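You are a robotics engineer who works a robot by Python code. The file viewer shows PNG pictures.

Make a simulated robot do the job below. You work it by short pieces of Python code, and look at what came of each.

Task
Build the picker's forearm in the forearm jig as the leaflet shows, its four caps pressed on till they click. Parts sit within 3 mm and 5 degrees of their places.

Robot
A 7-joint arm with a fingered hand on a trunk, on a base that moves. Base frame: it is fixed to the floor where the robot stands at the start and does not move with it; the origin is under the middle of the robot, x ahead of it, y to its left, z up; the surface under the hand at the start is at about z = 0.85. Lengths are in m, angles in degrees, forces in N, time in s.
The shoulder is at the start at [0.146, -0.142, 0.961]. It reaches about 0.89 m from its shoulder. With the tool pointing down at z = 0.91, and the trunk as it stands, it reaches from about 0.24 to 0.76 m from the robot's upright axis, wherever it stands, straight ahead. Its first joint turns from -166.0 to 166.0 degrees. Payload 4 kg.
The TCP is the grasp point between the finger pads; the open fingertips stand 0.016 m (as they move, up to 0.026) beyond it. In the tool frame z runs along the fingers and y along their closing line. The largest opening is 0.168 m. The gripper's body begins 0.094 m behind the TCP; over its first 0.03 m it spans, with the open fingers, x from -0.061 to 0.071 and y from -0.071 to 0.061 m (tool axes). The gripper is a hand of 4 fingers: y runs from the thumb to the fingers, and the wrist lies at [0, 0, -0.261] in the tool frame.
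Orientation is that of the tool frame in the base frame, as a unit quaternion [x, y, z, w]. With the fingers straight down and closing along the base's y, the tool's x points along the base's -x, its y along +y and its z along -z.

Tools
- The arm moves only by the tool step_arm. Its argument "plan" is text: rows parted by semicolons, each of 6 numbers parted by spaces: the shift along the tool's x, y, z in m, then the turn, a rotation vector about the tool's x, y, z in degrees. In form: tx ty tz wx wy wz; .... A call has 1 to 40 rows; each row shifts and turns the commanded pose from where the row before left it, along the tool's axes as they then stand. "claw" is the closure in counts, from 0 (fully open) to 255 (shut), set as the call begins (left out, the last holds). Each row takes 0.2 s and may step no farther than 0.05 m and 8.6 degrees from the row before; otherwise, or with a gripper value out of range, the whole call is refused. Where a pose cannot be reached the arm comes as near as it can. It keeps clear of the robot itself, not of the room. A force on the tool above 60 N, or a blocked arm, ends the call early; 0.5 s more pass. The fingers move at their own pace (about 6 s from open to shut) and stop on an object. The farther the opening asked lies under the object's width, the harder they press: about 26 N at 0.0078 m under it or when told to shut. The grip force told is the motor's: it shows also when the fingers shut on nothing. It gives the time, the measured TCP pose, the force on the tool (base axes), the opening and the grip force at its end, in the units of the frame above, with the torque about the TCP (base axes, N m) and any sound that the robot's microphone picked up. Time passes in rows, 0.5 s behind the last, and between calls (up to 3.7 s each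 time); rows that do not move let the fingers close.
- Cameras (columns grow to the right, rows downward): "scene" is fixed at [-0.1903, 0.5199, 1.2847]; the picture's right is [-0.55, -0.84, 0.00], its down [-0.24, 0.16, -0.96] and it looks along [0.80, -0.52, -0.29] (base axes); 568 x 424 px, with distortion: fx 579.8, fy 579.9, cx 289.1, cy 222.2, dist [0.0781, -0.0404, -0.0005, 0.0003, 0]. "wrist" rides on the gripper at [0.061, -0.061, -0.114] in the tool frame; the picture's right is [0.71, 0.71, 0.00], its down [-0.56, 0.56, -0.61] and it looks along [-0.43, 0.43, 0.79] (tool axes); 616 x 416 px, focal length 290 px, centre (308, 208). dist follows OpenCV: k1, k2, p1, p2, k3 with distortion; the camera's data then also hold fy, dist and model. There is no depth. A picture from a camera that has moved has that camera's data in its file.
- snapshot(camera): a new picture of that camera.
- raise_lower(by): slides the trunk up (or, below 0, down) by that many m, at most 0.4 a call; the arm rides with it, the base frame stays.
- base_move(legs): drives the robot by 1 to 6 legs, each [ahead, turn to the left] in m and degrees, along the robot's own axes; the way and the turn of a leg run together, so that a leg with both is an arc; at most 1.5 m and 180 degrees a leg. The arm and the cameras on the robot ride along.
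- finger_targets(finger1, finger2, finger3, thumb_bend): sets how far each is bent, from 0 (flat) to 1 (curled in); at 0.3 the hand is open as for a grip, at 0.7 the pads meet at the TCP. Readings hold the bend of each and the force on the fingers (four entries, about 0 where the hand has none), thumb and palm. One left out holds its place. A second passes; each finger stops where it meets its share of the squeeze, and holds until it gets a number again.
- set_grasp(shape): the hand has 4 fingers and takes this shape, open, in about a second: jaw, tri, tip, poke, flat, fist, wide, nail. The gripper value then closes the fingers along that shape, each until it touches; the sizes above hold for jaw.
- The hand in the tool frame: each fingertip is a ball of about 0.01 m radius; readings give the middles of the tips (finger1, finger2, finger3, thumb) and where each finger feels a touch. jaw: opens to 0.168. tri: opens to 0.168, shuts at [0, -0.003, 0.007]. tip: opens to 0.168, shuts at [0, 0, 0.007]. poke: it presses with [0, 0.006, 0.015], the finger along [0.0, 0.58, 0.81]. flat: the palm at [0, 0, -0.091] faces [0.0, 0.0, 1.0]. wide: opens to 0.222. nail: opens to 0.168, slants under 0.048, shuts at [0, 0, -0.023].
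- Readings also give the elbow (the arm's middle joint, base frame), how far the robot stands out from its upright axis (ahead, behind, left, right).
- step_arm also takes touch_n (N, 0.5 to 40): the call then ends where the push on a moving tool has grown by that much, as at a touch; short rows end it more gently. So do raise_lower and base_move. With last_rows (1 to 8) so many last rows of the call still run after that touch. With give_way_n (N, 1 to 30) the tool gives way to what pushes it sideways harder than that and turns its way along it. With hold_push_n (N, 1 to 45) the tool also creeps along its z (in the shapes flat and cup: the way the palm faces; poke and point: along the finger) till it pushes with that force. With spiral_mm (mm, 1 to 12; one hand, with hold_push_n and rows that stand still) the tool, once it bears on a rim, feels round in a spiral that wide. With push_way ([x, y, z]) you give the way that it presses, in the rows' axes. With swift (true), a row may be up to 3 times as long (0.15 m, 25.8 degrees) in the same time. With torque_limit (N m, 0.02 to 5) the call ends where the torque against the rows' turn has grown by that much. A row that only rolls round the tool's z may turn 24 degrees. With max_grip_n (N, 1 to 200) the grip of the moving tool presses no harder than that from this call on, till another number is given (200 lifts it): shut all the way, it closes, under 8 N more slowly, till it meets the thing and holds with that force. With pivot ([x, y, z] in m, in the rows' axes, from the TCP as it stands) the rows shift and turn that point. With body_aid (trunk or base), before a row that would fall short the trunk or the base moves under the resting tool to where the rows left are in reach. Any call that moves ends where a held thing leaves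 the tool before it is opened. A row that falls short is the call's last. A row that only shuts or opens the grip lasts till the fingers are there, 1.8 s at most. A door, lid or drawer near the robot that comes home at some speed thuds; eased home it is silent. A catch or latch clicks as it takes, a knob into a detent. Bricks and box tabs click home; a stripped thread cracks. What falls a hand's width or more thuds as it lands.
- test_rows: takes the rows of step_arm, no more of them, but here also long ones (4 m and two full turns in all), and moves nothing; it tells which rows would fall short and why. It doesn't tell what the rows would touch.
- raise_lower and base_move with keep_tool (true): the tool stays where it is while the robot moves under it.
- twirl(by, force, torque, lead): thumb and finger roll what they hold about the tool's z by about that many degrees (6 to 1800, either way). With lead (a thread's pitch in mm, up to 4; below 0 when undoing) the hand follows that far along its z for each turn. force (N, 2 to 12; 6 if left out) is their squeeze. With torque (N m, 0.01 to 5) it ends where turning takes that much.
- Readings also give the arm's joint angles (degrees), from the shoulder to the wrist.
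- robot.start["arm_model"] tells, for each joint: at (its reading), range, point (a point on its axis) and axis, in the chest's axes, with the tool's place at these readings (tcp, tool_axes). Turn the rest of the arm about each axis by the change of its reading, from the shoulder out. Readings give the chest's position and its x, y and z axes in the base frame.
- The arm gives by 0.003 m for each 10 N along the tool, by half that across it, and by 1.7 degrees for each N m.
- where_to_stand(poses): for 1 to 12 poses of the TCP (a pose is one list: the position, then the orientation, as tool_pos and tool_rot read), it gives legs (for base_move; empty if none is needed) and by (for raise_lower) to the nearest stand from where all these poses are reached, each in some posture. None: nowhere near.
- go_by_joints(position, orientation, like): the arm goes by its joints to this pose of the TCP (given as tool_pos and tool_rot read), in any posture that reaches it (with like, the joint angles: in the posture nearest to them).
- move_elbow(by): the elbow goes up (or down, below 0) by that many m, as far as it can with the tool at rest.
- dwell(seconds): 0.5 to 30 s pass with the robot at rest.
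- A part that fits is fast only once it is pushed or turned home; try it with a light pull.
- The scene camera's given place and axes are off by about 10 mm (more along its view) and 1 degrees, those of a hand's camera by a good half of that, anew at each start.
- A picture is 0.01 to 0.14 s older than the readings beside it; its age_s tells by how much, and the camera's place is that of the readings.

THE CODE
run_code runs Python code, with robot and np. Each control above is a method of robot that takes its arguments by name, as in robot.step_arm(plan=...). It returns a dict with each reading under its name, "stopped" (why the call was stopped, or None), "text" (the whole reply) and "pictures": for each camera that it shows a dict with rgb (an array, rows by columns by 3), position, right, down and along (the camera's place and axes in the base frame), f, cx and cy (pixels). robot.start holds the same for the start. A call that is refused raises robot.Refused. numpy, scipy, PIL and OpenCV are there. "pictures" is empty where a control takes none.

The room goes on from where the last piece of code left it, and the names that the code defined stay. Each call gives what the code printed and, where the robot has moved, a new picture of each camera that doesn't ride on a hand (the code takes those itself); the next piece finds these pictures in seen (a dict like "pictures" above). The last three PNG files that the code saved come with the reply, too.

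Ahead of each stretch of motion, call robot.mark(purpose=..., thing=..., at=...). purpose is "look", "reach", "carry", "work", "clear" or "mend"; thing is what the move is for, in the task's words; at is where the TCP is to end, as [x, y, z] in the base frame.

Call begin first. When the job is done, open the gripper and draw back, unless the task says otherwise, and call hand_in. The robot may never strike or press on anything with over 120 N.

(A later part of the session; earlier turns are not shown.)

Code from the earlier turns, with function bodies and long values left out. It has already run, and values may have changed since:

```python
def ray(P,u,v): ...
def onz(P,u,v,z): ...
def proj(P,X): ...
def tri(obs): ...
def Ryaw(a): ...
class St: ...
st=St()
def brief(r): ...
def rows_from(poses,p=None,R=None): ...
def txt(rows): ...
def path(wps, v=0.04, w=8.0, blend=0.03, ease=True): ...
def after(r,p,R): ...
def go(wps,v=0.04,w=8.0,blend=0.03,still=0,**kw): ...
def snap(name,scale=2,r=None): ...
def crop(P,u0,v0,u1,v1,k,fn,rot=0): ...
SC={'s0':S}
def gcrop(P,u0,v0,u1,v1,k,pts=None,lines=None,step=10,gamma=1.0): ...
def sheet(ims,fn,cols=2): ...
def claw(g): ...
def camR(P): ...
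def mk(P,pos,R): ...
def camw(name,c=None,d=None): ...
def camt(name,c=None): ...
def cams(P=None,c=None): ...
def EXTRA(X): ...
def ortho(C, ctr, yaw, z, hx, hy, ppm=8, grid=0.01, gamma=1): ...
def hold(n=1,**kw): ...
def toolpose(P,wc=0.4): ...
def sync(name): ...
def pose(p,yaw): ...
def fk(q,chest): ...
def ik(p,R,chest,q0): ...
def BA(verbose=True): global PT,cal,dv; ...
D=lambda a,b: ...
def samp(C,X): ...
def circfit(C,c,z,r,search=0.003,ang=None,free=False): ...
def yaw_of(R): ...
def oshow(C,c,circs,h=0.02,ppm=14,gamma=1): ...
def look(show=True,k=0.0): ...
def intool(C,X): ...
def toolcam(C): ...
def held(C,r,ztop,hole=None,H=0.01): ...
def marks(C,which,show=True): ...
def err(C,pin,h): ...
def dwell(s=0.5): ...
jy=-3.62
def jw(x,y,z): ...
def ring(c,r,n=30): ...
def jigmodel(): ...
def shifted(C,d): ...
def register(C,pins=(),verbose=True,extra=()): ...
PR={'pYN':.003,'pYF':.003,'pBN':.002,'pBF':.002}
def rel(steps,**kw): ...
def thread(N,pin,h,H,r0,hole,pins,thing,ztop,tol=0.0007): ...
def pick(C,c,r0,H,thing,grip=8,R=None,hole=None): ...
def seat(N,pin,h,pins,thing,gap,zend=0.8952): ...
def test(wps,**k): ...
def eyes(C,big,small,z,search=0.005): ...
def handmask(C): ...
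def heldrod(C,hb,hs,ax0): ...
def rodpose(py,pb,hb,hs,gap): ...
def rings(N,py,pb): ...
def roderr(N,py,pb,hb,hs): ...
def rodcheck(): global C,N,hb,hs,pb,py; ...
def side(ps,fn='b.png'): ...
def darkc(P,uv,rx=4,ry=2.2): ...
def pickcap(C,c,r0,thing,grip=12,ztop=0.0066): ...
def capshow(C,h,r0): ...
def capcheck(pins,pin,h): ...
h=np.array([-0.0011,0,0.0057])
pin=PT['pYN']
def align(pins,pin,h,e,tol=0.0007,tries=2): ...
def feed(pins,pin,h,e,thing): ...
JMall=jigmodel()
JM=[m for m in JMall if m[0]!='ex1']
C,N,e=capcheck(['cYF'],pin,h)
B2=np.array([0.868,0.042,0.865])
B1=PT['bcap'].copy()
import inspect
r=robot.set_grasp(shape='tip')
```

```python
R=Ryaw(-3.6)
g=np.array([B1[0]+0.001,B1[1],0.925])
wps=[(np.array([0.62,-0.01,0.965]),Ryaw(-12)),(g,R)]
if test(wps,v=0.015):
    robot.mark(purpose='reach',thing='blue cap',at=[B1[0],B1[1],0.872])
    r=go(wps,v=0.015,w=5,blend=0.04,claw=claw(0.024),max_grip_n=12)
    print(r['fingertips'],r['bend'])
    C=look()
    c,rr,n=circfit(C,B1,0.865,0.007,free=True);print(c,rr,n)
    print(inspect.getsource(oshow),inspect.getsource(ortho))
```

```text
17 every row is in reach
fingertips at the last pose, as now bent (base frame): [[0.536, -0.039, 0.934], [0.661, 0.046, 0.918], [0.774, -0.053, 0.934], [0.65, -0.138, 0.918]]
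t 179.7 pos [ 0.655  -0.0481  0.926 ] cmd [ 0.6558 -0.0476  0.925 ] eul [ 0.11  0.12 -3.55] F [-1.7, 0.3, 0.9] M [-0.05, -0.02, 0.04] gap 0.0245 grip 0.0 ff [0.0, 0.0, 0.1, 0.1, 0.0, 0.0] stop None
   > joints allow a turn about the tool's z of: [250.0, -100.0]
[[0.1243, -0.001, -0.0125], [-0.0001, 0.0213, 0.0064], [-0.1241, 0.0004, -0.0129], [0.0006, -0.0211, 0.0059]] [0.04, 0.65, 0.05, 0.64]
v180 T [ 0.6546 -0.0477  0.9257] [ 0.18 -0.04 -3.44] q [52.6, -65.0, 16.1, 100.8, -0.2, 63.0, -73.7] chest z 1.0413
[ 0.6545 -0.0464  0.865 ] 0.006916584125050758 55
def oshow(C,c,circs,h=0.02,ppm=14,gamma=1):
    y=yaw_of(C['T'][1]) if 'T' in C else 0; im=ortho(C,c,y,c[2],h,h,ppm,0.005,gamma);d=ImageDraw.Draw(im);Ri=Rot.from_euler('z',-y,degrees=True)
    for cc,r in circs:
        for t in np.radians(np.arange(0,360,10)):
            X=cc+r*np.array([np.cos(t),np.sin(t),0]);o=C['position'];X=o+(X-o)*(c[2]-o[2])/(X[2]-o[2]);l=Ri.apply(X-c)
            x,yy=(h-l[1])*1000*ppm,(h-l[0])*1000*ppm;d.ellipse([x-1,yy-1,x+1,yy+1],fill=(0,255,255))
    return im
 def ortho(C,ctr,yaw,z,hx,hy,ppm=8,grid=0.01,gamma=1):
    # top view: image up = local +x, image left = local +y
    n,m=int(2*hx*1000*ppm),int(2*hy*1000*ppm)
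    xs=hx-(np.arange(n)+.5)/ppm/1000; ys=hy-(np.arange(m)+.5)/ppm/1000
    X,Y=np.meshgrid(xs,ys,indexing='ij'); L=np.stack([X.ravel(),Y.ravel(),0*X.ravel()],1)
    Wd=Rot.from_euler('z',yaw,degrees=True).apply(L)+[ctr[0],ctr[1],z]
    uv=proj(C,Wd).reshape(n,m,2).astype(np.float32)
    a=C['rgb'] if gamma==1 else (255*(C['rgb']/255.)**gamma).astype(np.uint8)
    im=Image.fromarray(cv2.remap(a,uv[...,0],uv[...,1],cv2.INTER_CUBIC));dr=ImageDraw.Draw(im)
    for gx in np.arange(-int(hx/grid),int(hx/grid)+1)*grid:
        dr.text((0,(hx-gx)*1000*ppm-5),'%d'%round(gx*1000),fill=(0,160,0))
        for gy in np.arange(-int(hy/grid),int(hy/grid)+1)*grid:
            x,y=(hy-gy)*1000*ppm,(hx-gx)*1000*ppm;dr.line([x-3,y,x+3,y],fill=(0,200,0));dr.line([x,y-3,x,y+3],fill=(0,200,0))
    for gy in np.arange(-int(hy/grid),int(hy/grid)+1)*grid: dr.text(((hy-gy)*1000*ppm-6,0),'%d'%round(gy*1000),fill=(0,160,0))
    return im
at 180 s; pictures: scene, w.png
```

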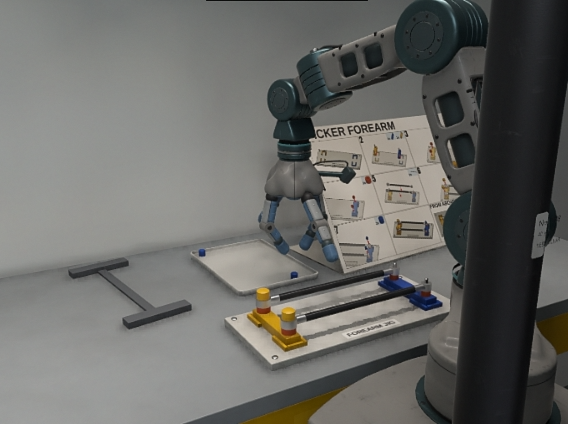

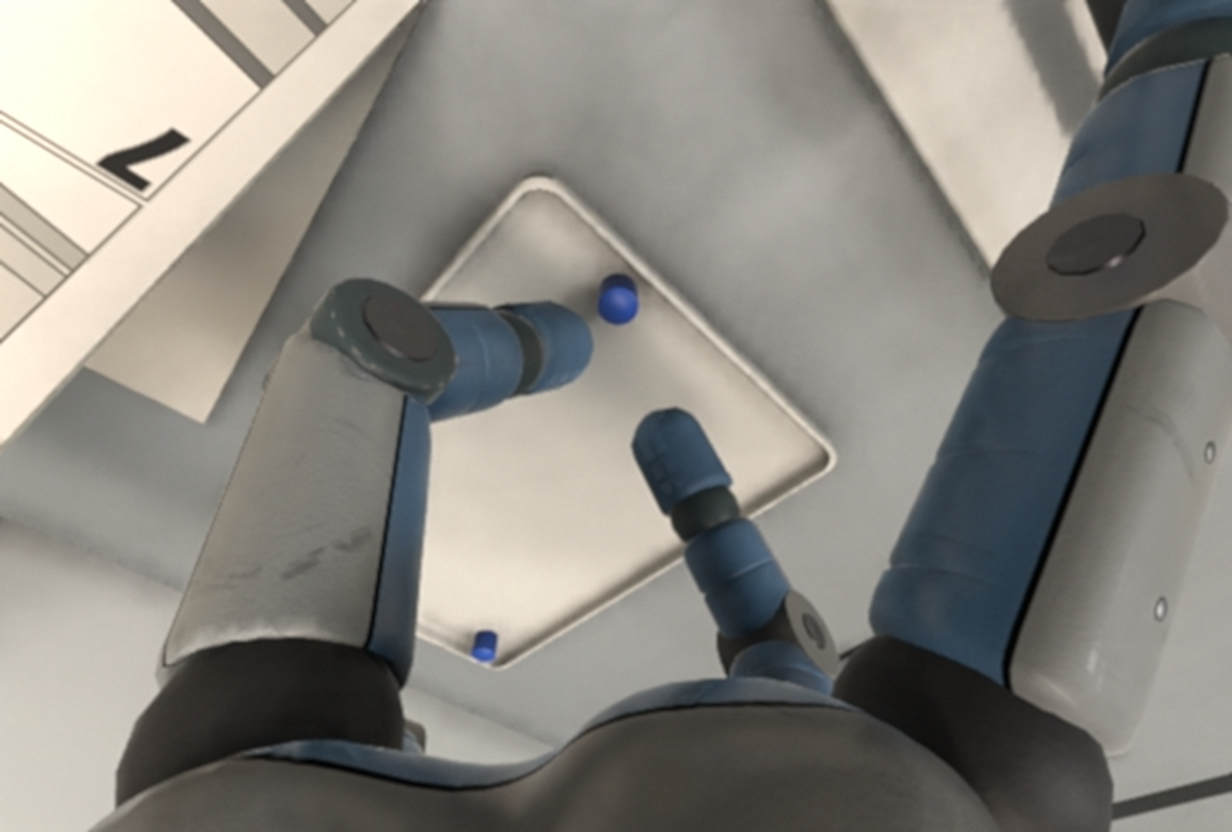

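```python
a=ortho(C,c,jy,0.861,0.03,0.03,10,0.005)
b=oshow(C,c,[(c,0.007),(c-[0,0,0.012],0.007)],h=0.03,ppm=10)
c2,r2,n2=circfit(C,B2,0.865,0.007,search=0.004,free=False);print(c2,r2,n2)
d=ortho(C,c2,jy,0.861,0.05,0.05,6,0.01)
sheet([a,b,d],'a.png',3)
Sn=robot.snapshot(camera='scene')['pictures']['scene']
gcrop(Sn,180,230,330,300,8).save('b.png')
```

```text
[0.8692 0.0428 0.865 ] 0.0067017357799107405 29
at 180 s; pictures: a.png, b.png
```

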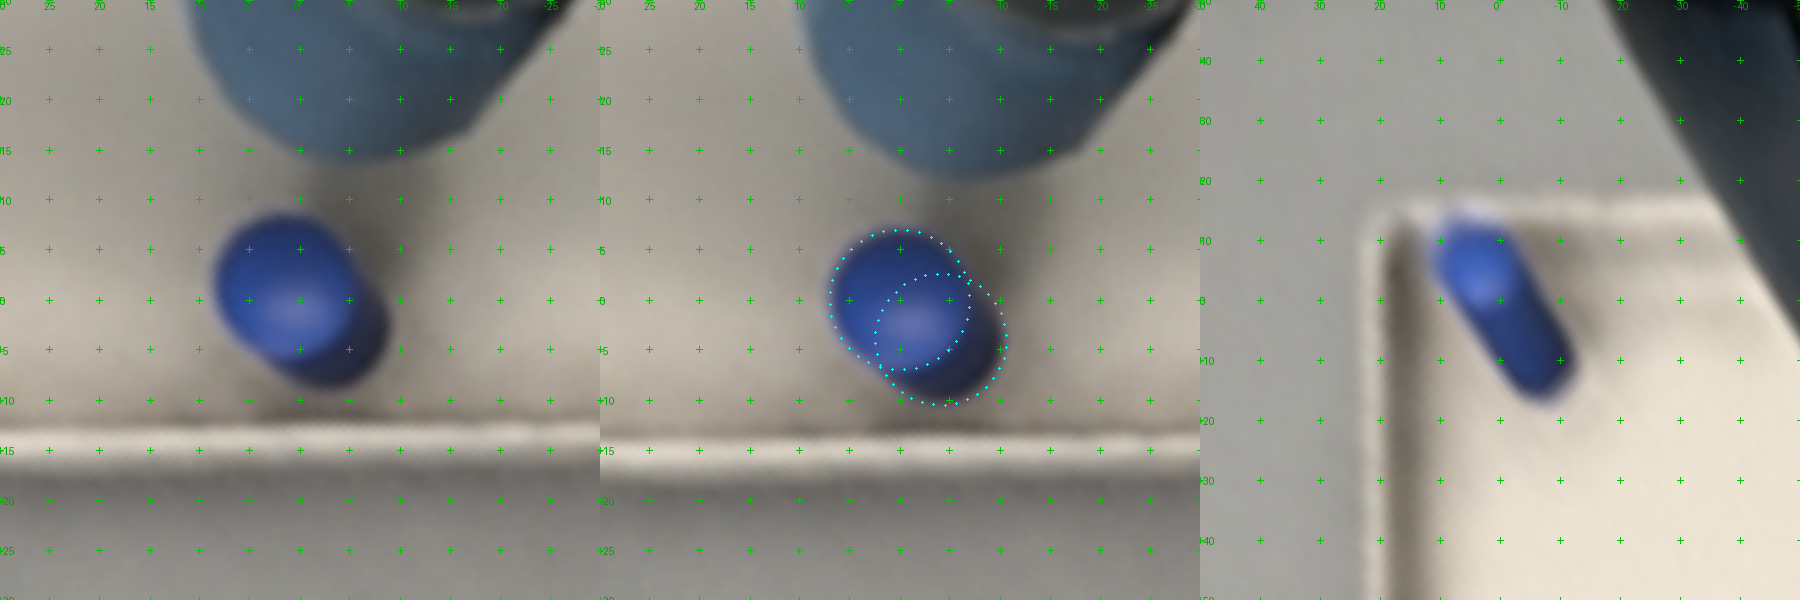

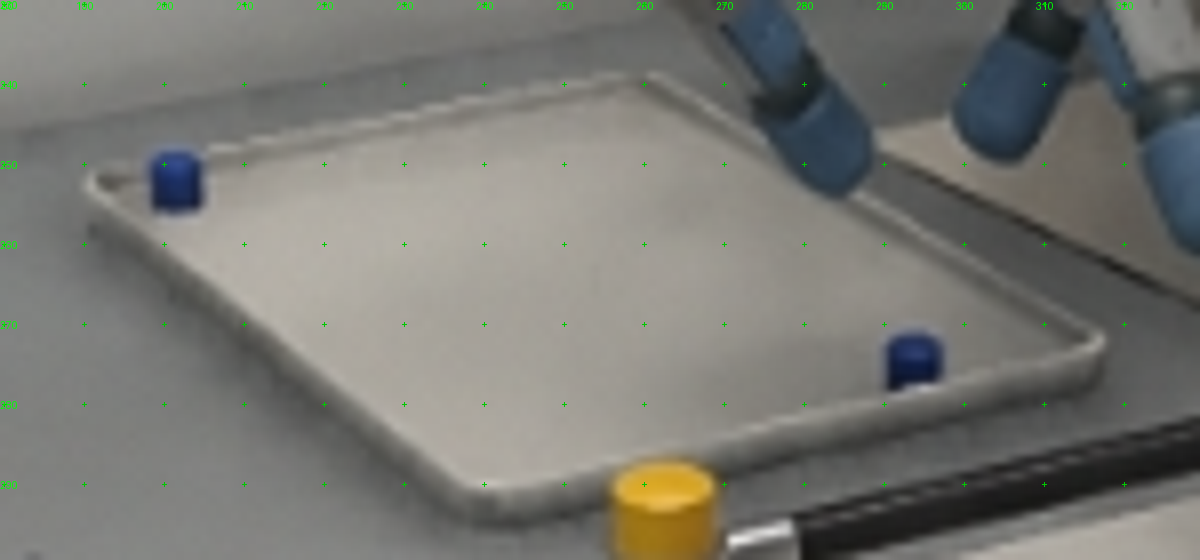

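```python
B2=c2.copy()
r=robot.finger_targets(finger1=0.145);st.last=r;print(r['fingertips'],r['bend'],r['finger_gap'])
C=look(0);c,rr,n=circfit(C,c,0.865,0.007,free=True);print(c,rr,n)
p,R=C['T'];f1=c+[0,0,0.0066]+R.apply(r['fingertips'][0])
u=(PT['pYF']-PT['pBF']);u[2]=0;u/=np.linalg.norm(u);dd=f1-PT['pBF'];dist=dd[0]*u[1]-dd[1]*u[0];print('f1',f1,'to rod',dist)
if dist>0.021 and f1[2]-0.011>0.8635:
    d=c-p;st.p=p.copy();g=st.p+[0.6*d[0]+0.0003,0.6*d[1],d[2]+0.007]
    robot.mark(purpose='reach',thing='blue cap',at=g.tolist())
    r=go([(g+[0,0,0.012],st.R),(g,st.R)],v=0.007,blend=0.004,touch_n=3)
    C=look();c,rr,n=circfit(C,c,c[2],0.007,free=True);t=intool(C,c);print(c,rr,n,t)
    h,a=held(C,0.007,0.007,H=0.012);a.save('a.png');print(r['fingertips'])
```

```text
[[0.1149, -0.0008, -0.0053], [-0.0001, 0.0213, 0.0064], [-0.1241, 0.0004, -0.0129], [0.0006, -0.0211, 0.0059]] [0.13, 0.65, 0.05, 0.64] 0.1021
v181 T [ 0.6546 -0.0474  0.9256] [ 0.15 -0.14 -3.47] q [52.6, -65.1, 16.1, 100.9, -0.1, 63.0, -73.7] chest z 1.0413
[ 0.6545 -0.0463  0.865 ] 0.006905911953457065 49
f1 [ 0.5398 -0.0402  0.8766] to rod 0.02116736680713505
t 183.4 pos [ 0.6547 -0.0473  0.8709] cmd [ 0.6549 -0.0468  0.872 ] eul [ 0.12 -0.11 -3.55] F [-0.9, 0.2, 1.2] M [-0.01, -0.01, -0.02] gap 0.1011 grip 0.9 ff [0.1, 0.6, 0.1, 0.0, 0.7, 0.0] stop None
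   > touch: [-, [0.0011, 0.0201, 0.0186], -, [0.0012, -0.0216, 0.017]]
   > joints allow a turn about the tool's z of: [250.0, -100.0]
v182 T [ 0.6543 -0.0478  0.8713] [ 0.17 -0.1  -3.49] q [55.9, -69.0, 22.5, 103.1, -0.1, 54.3, -73.1] chest z 1.0411
[ 0.6543 -0.047   0.865 ] 0.00708820798341068 49 [0.     0.0008 0.0063]
held outer [ 0.0003  0.0011 -0.007 ] r 0.0071 n 49
[[0.1137, -0.0001, -0.006], [-0.0001, 0.0213, 0.0064], [-0.1241, 0.0004, -0.0129], [0.0006, -0.0211, 0.0059]]
at 183 s; pictures: scene, w.png, a.png
```

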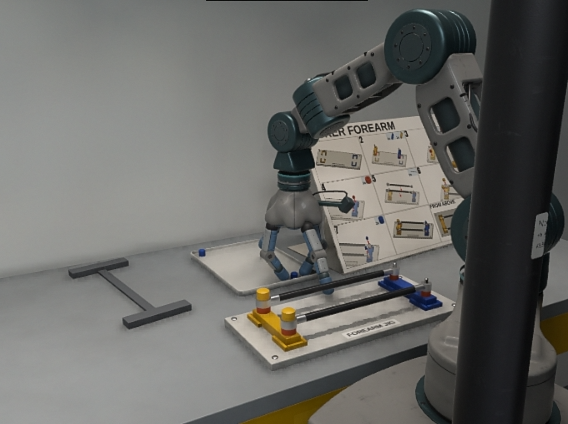

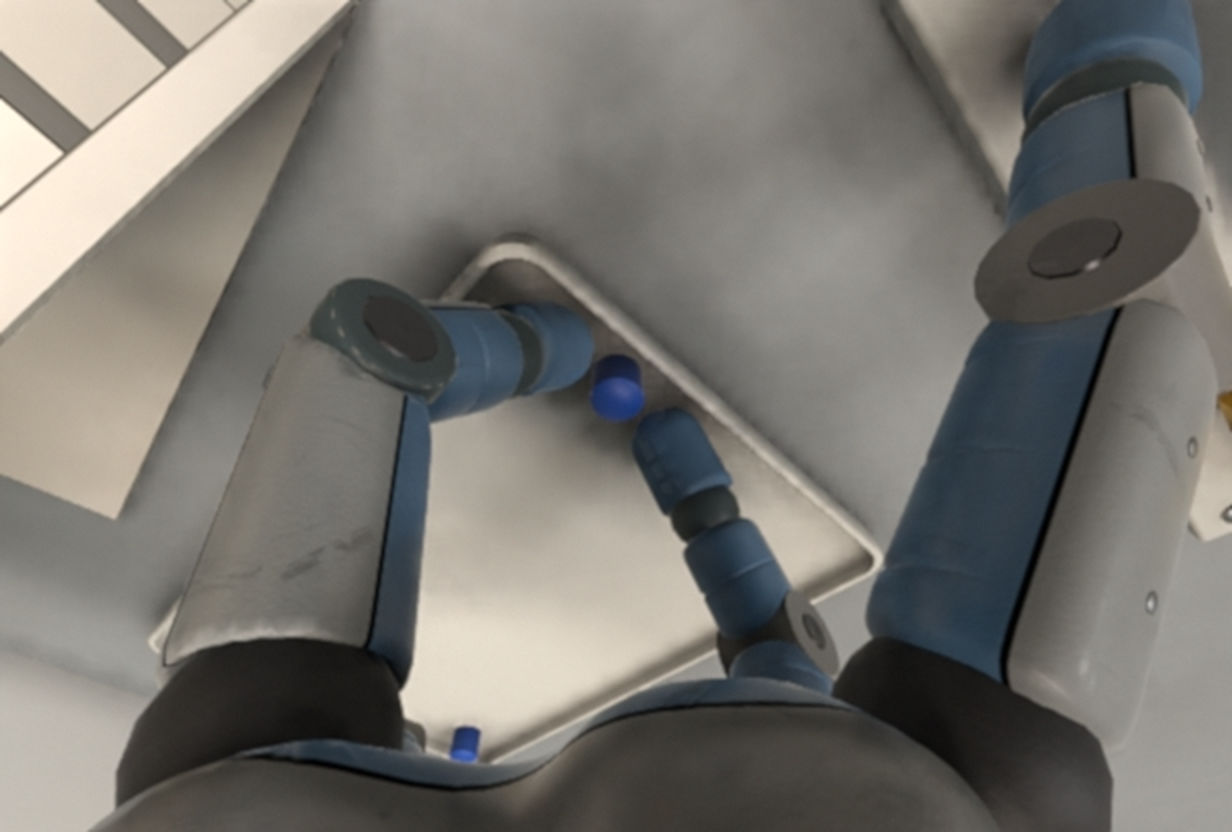

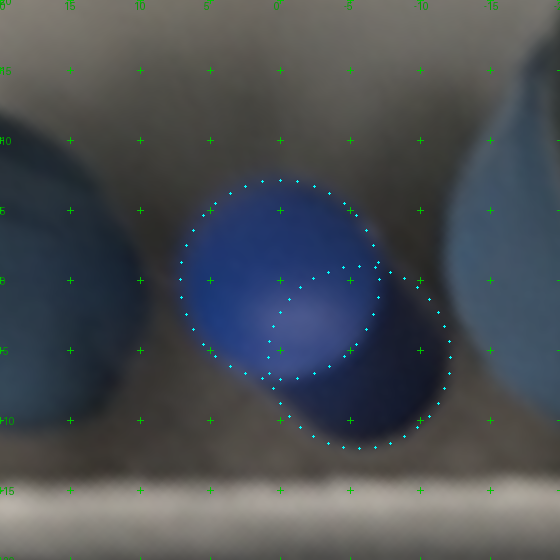

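```python
r=robot.finger_targets(finger2=0.70,thumb_bend=0.69);st.last=r;print(r['text'])
C=look();h,a=held(C,0.007,0.006,H=0.012);a.save('a.png')
```

```text
t: 184.2
tool_pos: [0.655, -0.0474, 0.8719]
tool_rot: [0.03, 1.0, -0.001, 0.001]
ft_force: [-0.8, -1.1, 3.6]
mean force: [-0.35, -0.5, 2.87]
moment: [-0.07, 0.03, 0.02]
finger_gap: 0.1006
grip_force: 1.2
shape: fingers
bend: [0.14, 0.66, 0.05, 0.67]
finger forces: [0.0, 0.0, 0.1, 0.0, 2.9, 0.1]
fingertips: [[0.1137, -0.0001, -0.006], [-0.0003, 0.0177, 0.0052], [-0.1241, 0.0004, -0.0129], [0.0004, -0.0167, 0.0071]]
touch: [-, -, -, [0.001, -0.0176, 0.0181]]
joint angles: [55.8, -69.0, 22.5, 103.0, 0.1, 54.5, -73.2]
elbow: [0.4072, -0.1079, 1.271]
trunk travel left (down, up): [-0.525, 0.065]
robot x, y, heading: [0.1257, -0.0004, 0.0]
stands out: [0.668, 0.255, 0.267, 0.267]
chest position: [0.1237, 0.0003, 1.0411]
chest axes: [[1.0, 0.0037, 0.0002], [-0.0037, 1.0, 0.0001], [-0.0002, -0.0001, 1.0]]
v183 T [ 0.6549 -0.0478  0.8719] [-0.02 -0.16 -3.42] q [55.8, -69.0, 22.5, 103.0, 0.1, 54.5, -73.2] chest z 1.0411
held outer [-0.001   0.0008 -0.006 ] r 0.0070 n 53
at 184 s; pictures: scene, w.png, a.png
```

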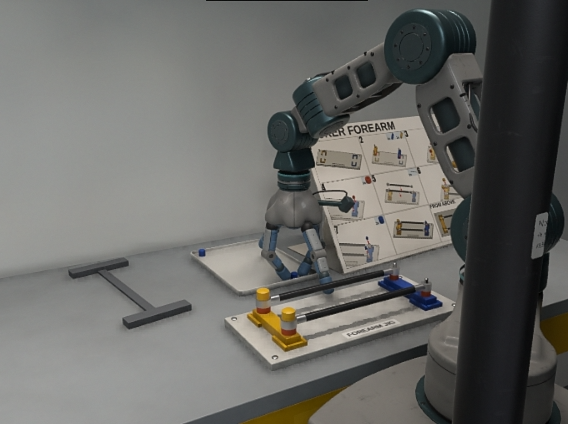

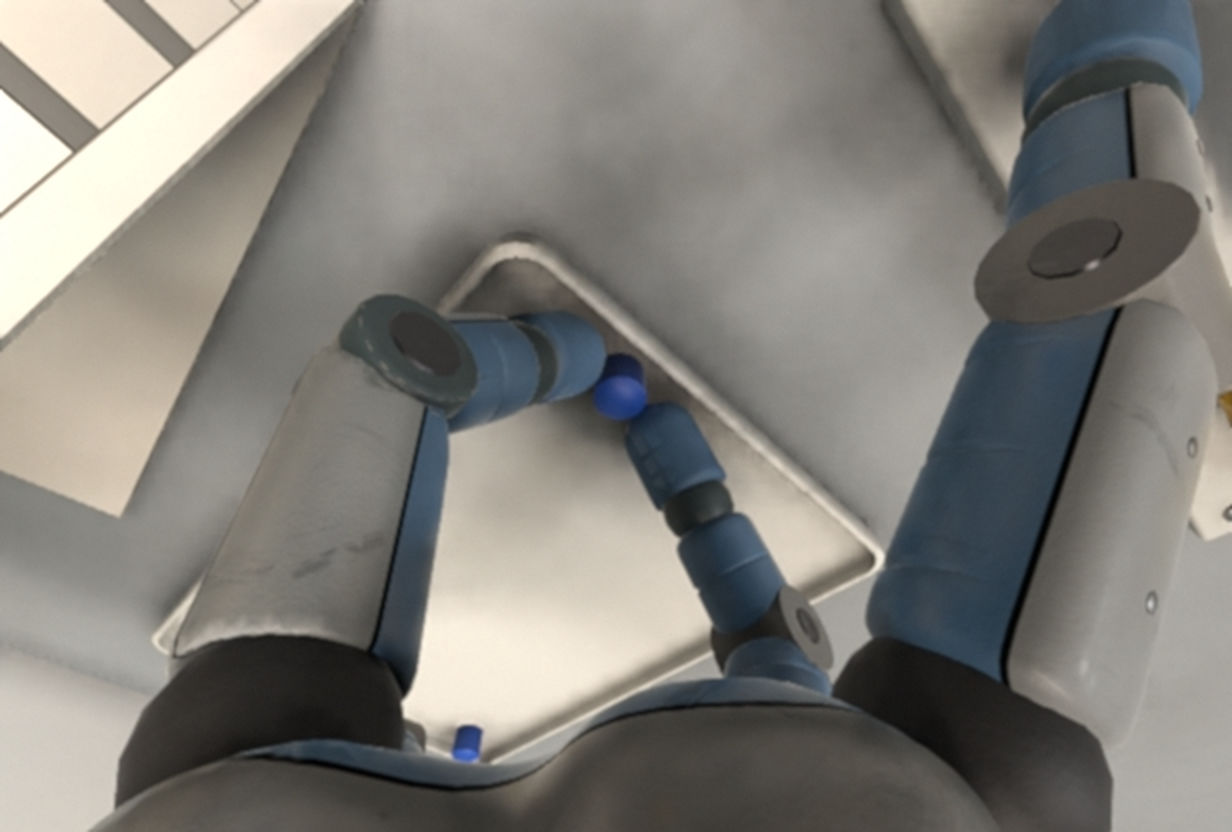

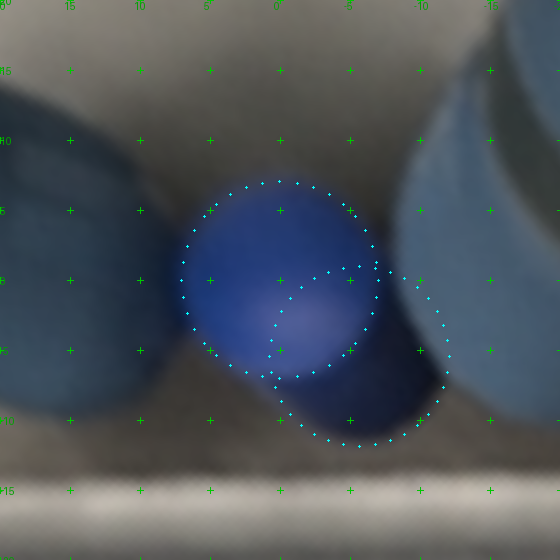

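```python
r=robot.dwell(seconds=0.6);st.last=r;brief(r);print(r['fingertips'],r['bend'])
C=look(0);h,a=held(C,0.007,0.006,H=0.012);a.save('a.png')
```

```text
t 184.8 pos [ 0.655  -0.0473  0.8719] cmd [ 0.6549 -0.0468  0.872 ] eul [-0.11 -0.12 -3.44] F [-0.1, -1.0, 3.4] M [-0.08, 0.01, 0.0] gap 0.1006 grip 1.9 ff [0.1, 0.1, 0.0, 0.1, 2.9, 0.1] stop None
   > mean force: [-0.31, -0.82, 2.97]
   > touch: [-, -, -, [0.0006, -0.0177, 0.0177]]
[[0.1137, -0.0001, -0.006], [-0.0003, 0.0177, 0.0052], [-0.1241, 0.0004, -0.0129], [0.0004, -0.0167, 0.0071]] [0.14, 0.66, 0.05, 0.67]
v184 T [ 0.6549 -0.0477  0.8719] [-0.02 -0.16 -3.42] q [55.8, -69.0, 22.5, 103.0, 0.1, 54.5, -73.2] chest z 1.0411
held outer [-0.001   0.0008 -0.006 ] r 0.0070 n 50
at 185 s; pictures: scene, a.png
```

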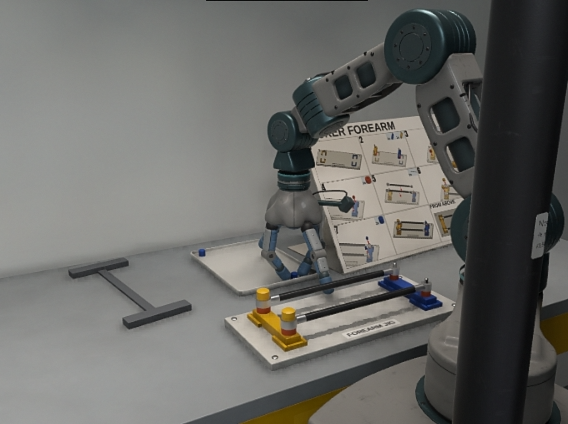

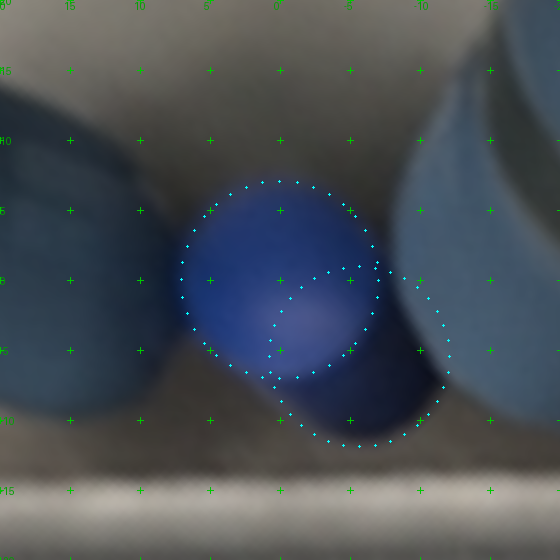

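```python
r=robot.finger_targets(finger2=0.73,thumb_bend=0.72);st.last=r;brief(r);print(r['fingertips'],r['bend'])
C=look(0);h,a=held(C,0.007,0.006,H=0.012);a.save('a.png')
```

```text
t 186.0 pos [ 0.6557 -0.0466  0.8738] cmd [ 0.6549 -0.0468  0.872 ] eul [ 0.   -0.11 -3.44] F [-0.8, -1.5, 5.4] M [-0.1, 0.03, 0.03] gap 0.1002 grip 5.3 ff [0.0, 2.6, 0.0, 0.0, 7.6, 0.0] stop None
   > mean force: [-0.38, -0.99, 3.84]
   > touch: [-, [0.0008, 0.0072, 0.0076], -, [0.0006, -0.0123, 0.0146]]
[[0.1137, -0.0001, -0.006], [0.0, 0.0149, 0.007], [-0.1241, 0.0004, -0.0129], [0.0, -0.0142, 0.0087]] [0.14, 0.67, 0.05, 0.69]
v185 T [ 0.6556 -0.0472  0.8732] [-0.03 -0.15 -3.45] q [55.8, -69.0, 22.4, 102.9, 0.1, 54.6, -73.2] chest z 1.0411
held outer [-0.0017 -0.0001 -0.006 ] r 0.0069 n 33
at 186 s; pictures: scene, a.png
```

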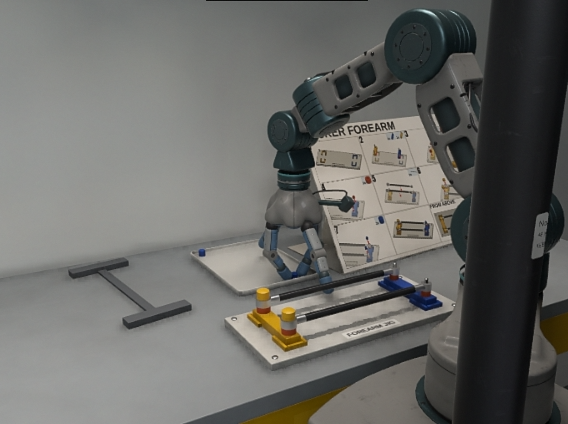

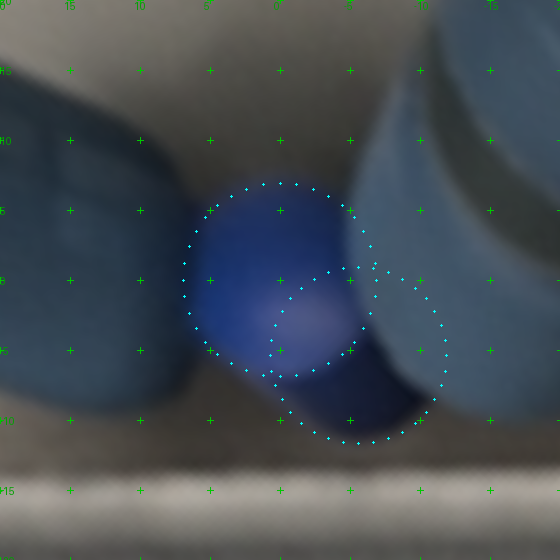

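```python
robot.mark(purpose='carry',thing='blue cap',at=[PT['pBF'][0],PT['pBF'][1],0.935])
r=rel([[0,0,0.001],[0,0,0.0015],[0,0,0.002],[0,0,0.003],[0,0,0.004],[0,0,0.003]]);print(r['fingertips'],r['bend'])
C=look();h,a=held(C,0.007,0.008,H=0.012)
Sn=robot.snapshot(camera='scene')['pictures']['scene'];q=proj(cams(),C['T'][0]-[0,0,0.012])[0]
b=gcrop(Sn,*np.round(q-[20,20]),*np.round(q+[20,20]),14,gamma=0.7)
sheet([a,b],'a.png')
```

```text
t 187.5 pos [ 0.6543 -0.0475  0.8865] cmd [ 0.6549 -0.0468  0.8865] eul [ 0.11  0.   -3.55] F [-0.4, 0.3, 0.1] M [-0.03, 0.0, 0.02] gap 0.1003 grip 2.1 ff [0.0, 2.3, 0.0, 0.0, 2.4, 0.0] stop None
   > touch: [-, [0.0014, 0.0069, 0.0075], -, [0.0005, -0.0073, 0.0078]]
   > joints allow a turn about the tool's z of: [250.0, -100.0]
[[0.1137, -0.0001, -0.006], [0.0001, 0.0149, 0.0083], [-0.1241, 0.0004, -0.0129], [-0.0004, -0.0134, 0.0087]] [0.14, 0.67, 0.05, 0.69]
v186 T [ 0.6548 -0.047   0.8853] [ 0.06 -0.08 -3.45] q [55.5, -68.5, 20.9, 102.3, -0.1, 56.7, -73.1] chest z 1.0411
held outer [-0.0011  0.0004 -0.008 ] r 0.0069 n 37
at 187 s; pictures: scene, w.png, a.png
```

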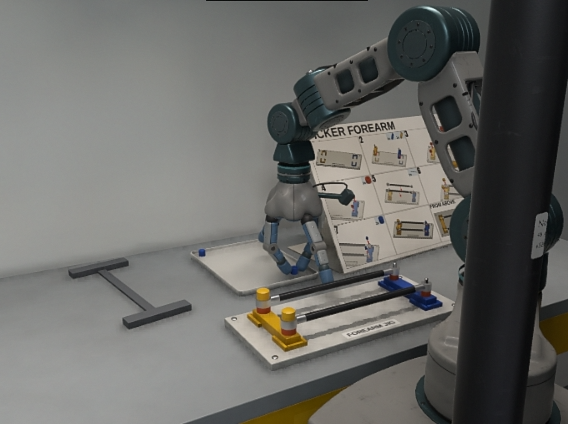

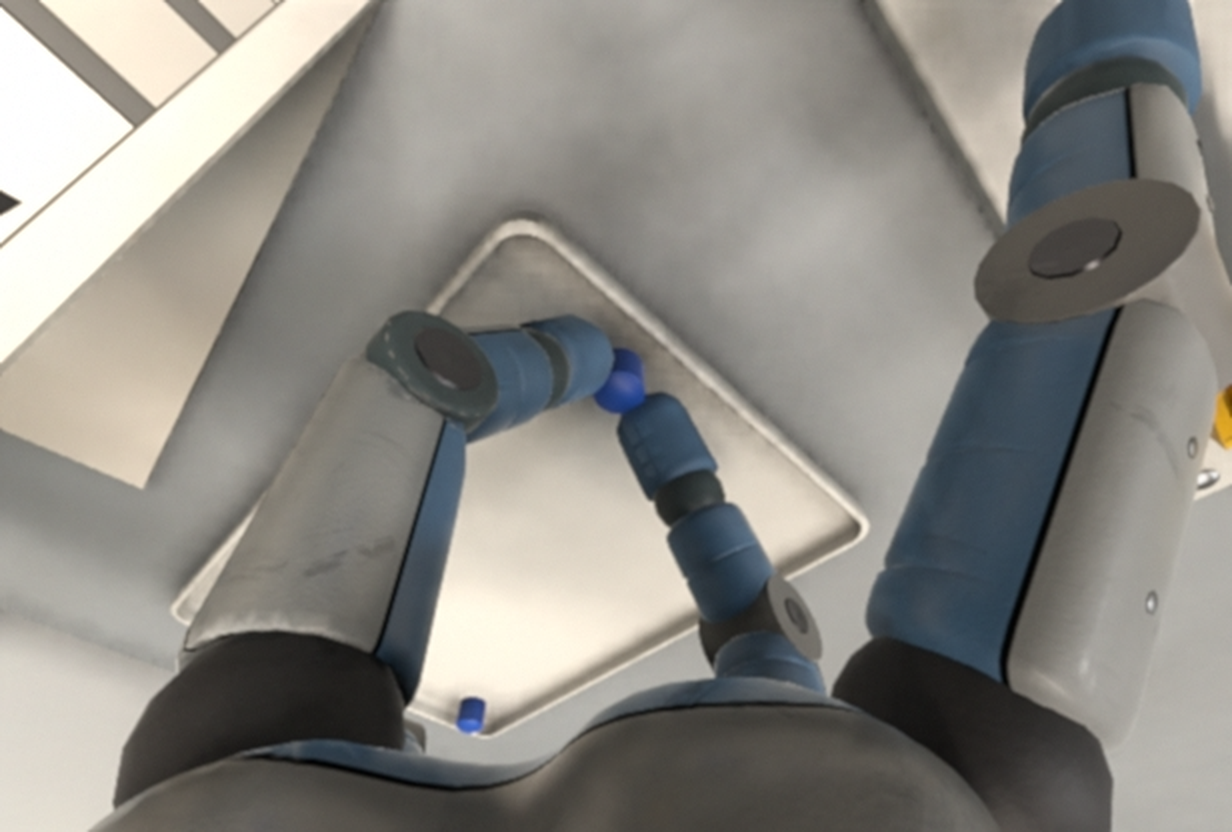

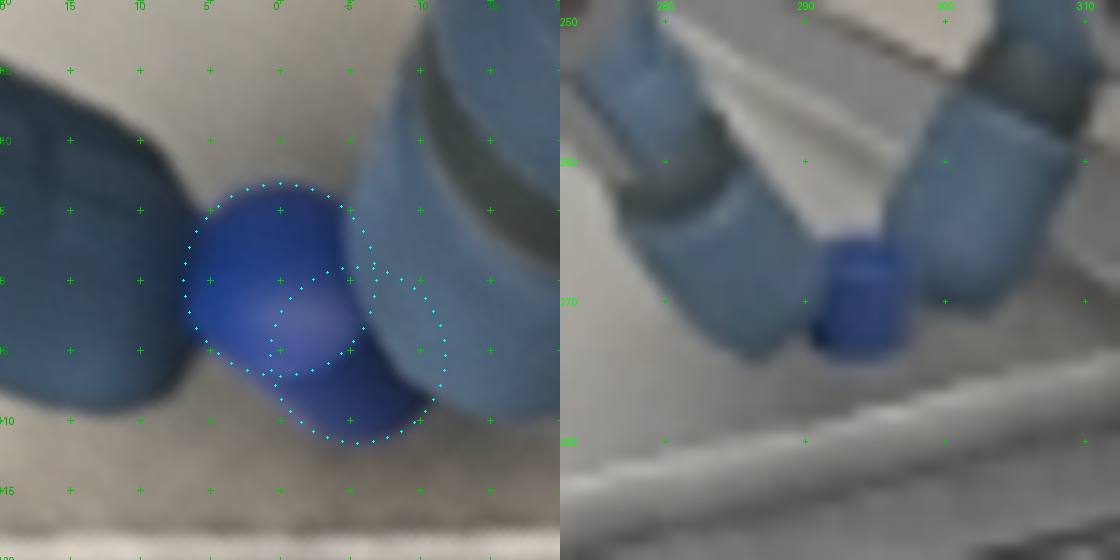

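```python
pin=PT['pBF'];R=Ryaw(-60)
g=pin+[0,0,0.020+0.018]
p0=st.p.copy()
wps=[(p0+[0,0,0.05],st.R),(np.array([0.56,-0.09,0.955]),Ryaw(-20)),(g,R)]
def leafdist(X):
    a=np.array([0.623,-0.142,0.853]);b=np.array([0.77,-0.137,1.114]);w=np.array([0.0136,-0.423,0])
    best=9
    for s in np.linspace(0,1,30):
        for t_ in np.linspace(0,0.6,20): best=min(best,np.linalg.norm(X-(a+s*(b-a)+t_*w)))
    return best
poses,rows=path(wps,v=0.013,w=5,blend=0.02)
md=min(leafdist(p+Rr.apply([-0.124,0,-0.013])) for p,Rr in poses);print('finger3 to leaflet',md)
for p,Rr in poses[:8]: print(p+Rr.apply([0.114,0,-0.006]))
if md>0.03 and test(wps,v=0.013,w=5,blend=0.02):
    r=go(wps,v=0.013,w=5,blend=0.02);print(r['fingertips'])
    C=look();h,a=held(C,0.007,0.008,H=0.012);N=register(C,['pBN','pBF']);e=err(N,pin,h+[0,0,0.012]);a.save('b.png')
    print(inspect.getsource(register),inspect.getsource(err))
```

```text
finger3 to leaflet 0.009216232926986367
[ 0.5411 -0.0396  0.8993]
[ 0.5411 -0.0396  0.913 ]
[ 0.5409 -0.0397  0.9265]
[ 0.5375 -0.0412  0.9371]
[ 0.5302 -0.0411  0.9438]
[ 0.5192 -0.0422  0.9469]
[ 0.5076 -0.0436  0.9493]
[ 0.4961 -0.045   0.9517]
at 187 s; pictures: none, as the robot has not moved
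```

```python
wps=[(p0+[0,0,0.052],st.R),(np.array([0.53,-0.06,0.95]),Ryaw(-12)),(g,R)]
poses,rows=path(wps,v=0.013,w=5,blend=0.025)
md=min(leafdist(p+Rr.apply([-0.124,0,-0.013])) for p,Rr in poses);print('finger3 to leaflet',md)
for p,Rr in poses[:8]: print(p+Rr.apply([0.114,0,-0.006]))
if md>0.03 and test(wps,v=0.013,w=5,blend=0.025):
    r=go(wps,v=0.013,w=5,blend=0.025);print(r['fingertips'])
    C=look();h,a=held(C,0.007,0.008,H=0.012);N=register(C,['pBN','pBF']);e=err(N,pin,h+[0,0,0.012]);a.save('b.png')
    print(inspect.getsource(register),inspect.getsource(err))
```

```text
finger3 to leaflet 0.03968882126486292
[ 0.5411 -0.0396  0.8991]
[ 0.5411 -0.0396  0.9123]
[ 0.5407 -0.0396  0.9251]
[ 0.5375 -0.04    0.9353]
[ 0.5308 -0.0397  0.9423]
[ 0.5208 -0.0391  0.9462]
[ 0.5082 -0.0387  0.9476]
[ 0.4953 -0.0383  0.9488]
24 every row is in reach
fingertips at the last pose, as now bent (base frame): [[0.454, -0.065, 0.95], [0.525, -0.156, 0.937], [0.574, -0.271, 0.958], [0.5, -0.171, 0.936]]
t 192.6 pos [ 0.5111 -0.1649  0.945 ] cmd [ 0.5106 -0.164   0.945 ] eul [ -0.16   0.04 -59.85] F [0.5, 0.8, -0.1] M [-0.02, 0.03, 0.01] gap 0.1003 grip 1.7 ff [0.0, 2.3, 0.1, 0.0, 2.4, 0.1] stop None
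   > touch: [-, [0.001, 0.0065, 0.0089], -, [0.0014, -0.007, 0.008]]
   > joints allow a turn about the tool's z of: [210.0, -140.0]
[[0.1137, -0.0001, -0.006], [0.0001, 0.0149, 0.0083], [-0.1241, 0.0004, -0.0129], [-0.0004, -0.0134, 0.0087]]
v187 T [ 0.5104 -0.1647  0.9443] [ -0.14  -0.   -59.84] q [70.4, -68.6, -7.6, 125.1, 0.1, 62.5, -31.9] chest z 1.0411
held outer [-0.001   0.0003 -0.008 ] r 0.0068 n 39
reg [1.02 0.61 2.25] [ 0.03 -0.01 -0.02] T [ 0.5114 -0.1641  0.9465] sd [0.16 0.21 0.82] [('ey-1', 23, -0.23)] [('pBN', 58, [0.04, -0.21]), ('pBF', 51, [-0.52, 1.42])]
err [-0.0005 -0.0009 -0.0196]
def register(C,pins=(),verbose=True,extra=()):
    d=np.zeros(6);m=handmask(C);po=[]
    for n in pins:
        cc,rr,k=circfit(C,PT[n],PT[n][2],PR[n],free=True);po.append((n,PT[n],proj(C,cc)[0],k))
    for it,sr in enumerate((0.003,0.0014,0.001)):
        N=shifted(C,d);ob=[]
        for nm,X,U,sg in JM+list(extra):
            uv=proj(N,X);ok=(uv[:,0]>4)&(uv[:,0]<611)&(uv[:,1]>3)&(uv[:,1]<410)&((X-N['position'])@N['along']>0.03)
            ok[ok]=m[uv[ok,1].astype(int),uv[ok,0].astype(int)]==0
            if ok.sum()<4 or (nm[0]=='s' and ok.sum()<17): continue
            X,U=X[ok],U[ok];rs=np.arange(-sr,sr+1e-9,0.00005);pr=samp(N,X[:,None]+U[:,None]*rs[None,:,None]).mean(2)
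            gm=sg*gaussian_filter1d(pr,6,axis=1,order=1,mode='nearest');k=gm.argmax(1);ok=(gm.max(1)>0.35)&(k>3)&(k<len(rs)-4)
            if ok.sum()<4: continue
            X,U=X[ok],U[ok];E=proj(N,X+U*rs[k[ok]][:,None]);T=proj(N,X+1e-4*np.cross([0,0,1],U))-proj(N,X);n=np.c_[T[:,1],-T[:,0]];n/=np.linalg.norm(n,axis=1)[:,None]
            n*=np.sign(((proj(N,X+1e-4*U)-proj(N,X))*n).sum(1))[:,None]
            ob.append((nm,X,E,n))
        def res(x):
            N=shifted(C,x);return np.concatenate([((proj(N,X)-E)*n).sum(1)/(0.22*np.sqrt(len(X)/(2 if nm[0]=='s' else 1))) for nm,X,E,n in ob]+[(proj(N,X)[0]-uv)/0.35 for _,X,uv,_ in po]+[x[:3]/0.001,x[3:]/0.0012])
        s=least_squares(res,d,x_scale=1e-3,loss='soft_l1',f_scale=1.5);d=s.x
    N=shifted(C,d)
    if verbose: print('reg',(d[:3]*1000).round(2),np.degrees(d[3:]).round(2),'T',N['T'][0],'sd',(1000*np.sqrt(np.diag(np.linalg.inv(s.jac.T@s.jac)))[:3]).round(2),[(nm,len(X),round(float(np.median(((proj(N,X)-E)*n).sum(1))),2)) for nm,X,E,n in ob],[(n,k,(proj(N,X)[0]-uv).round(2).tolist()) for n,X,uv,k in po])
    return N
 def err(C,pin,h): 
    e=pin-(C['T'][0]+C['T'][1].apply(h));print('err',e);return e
at 193 s; pictures: scene, w.png, b.png
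```

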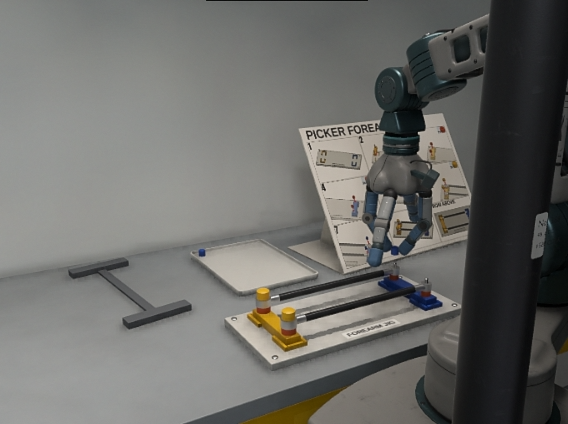

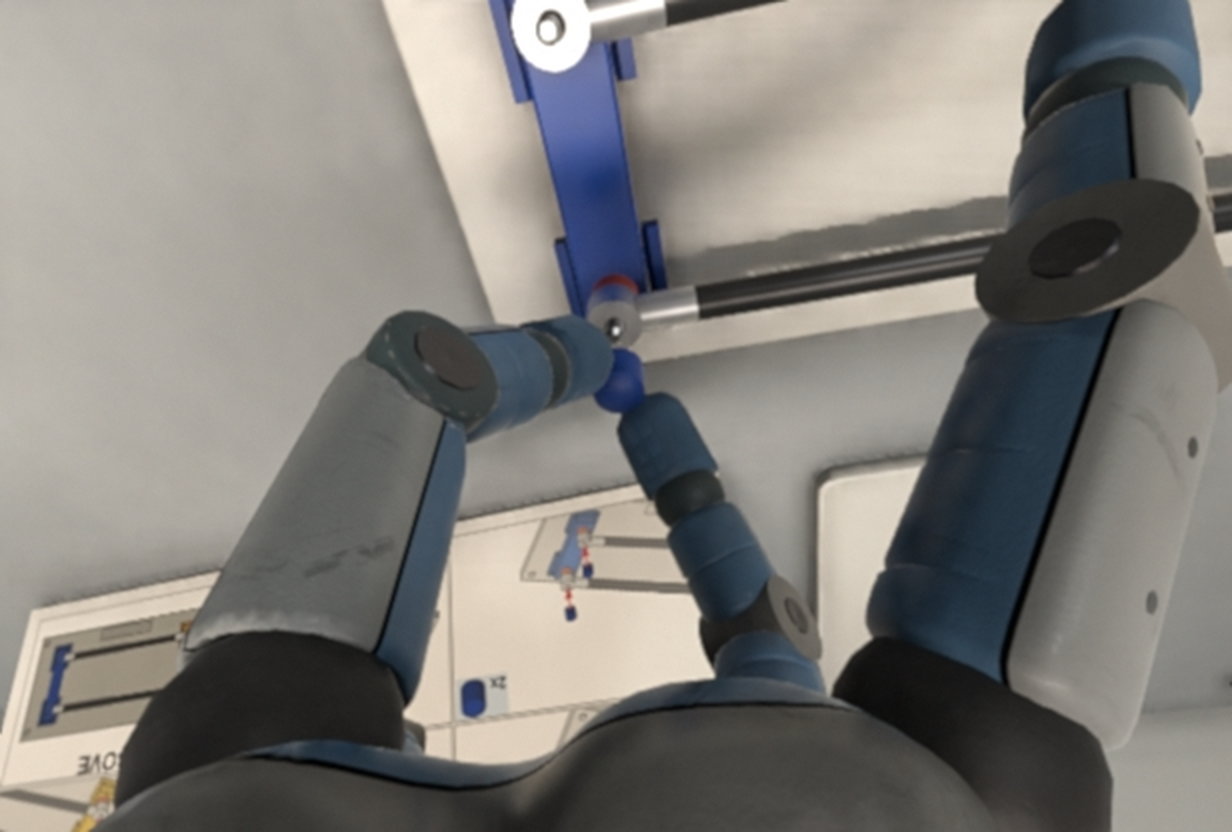

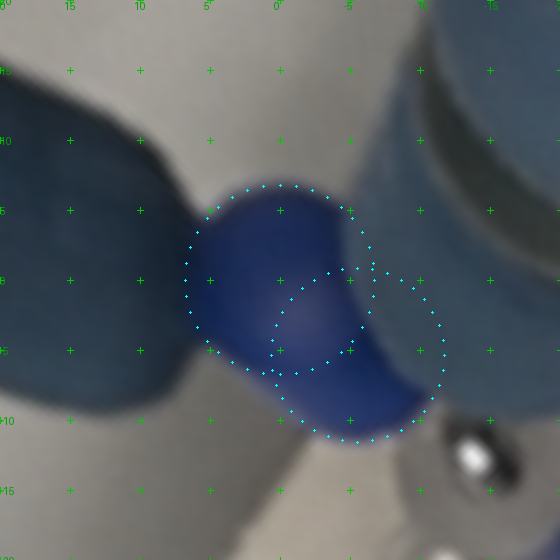

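```python
ims=[]
for nm in ('pBF','pBN'):
    P=PT[nm];E=np.r_[P[:2],0.8994];cc,rr,n=circfit(C,E,0.8994,0.009,free=True);print(nm,cc,rr,n)
    ims.append(oshow(C,P,[(cc,rr),(np.r_[cc[:2],0.9074],0.0021)],h=0.016,ppm=16))
Sn=robot.snapshot(camera='scene')['pictures']['scene'];q=proj(cams(),pin)[0];p,R_=C['T']
ims.append(gcrop(Sn,*np.round(q-[18,20]),*np.round(q+[18,16]),14,gamma=0.7,pts=proj(cams(),[pin,p+R_.apply(h+[0,0,0.012]),p+R_.apply(h)])))
sheet(ims,'a.png',3);err(C,pin,h+[0,0,0.012])
print([j[0] for j in JM],[j[0] for j in JMall])
```

```text
pBF [ 0.5097 -0.1647  0.8994] 0.008784453269007505 42
pBN [ 0.4294 -0.1591  0.8994] 0.009320689367671957 55
err [ 0.0005 -0.0003 -0.0173]
['ey1', 's11', 's1-1', 'ex-1', 'ey-1', 's-11', 's-1-1'] ['ex1', 'ey1', 's11', 's1-1', 'ex-1', 'ey-1', 's-11', 's-1-1']
at 193 s; pictures: a.png
```

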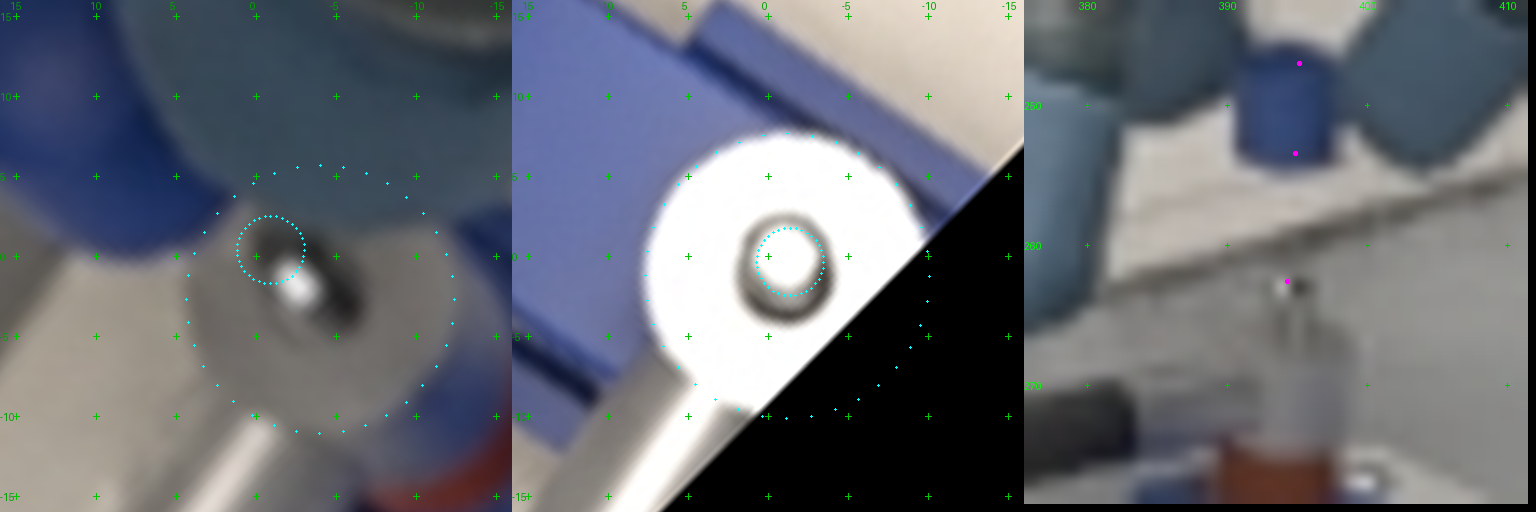

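```python
r=rel([[-0.0002,-0.0003,-0.003],[-0.0001,-0.0003,-0.005],[0,0,-0.005],[0,0,-0.003]])
PT['eBN']=np.r_[PT['pBN'][:2],0.8994];PR['eBN']=0.009;PT['eBF']=np.r_[PT['pBF'][:2],0.8994];PR['eBF']=0.009
def bcheck(pin,h,pins=()):
    C=look();N=register(C,pins);e=err(N,pin,h+[0,0,0.012]);e0=err(C,pin,h+[0,0,0.012]);p,R_=C['T']
    E=np.r_[pin[:2],0.8994];cb=p+R_.apply(h+[0,0,0.012])
    a=oshow(C,E,[(np.r_[cb[:2],0.8994],0.009),(cb,0.007)],h=0.016,ppm=16)
    Sn=robot.snapshot(camera='scene')['pictures']['scene'];q=proj(cams(),pin)[0]
    b=gcrop(Sn,*np.round(q-[13,14]),*np.round(q+[13,12]),20,gamma=0.7)
    sheet([a,b],'a.png',2);return C,N,e
C,N,e=bcheck(pin,h)
```

```text
t 193.8 pos [ 0.5105 -0.1658  0.9281] cmd [ 0.5103 -0.1646  0.929 ] eul [ -0.1   -0.06 -59.59] F [-0.8, 0.2, -0.1] M [-0.01, -0.05, -0.02] gap 0.1003 grip 2.6 ff [0.0, 2.3, 0.0, 0.1, 2.3, 0.0] stop None
   > touch: [-, [0.0007, 0.0071, 0.0087], -, [0.0006, -0.0076, 0.0079]]
   > joints allow a turn about the tool's z of: [210.0, -140.0]
v188 T [ 0.5099 -0.1659  0.9286] [ -0.12  -0.04 -59.56] q [70.6, -68.5, -6.2, 127.1, 0.1, 59.2, -32.3] chest z 1.0411
reg [-0.01 -0.09  0.03] [-0.    0.    0.01] T [ 0.5099 -0.166   0.9287] sd [1.   0.37 0.95] [('ey-1', 21, -0.0)] []
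err [ 0.001   0.001  -0.0017]
err [ 0.001   0.0009 -0.0017]
at 194 s; pictures: scene, w.png, a.png
```

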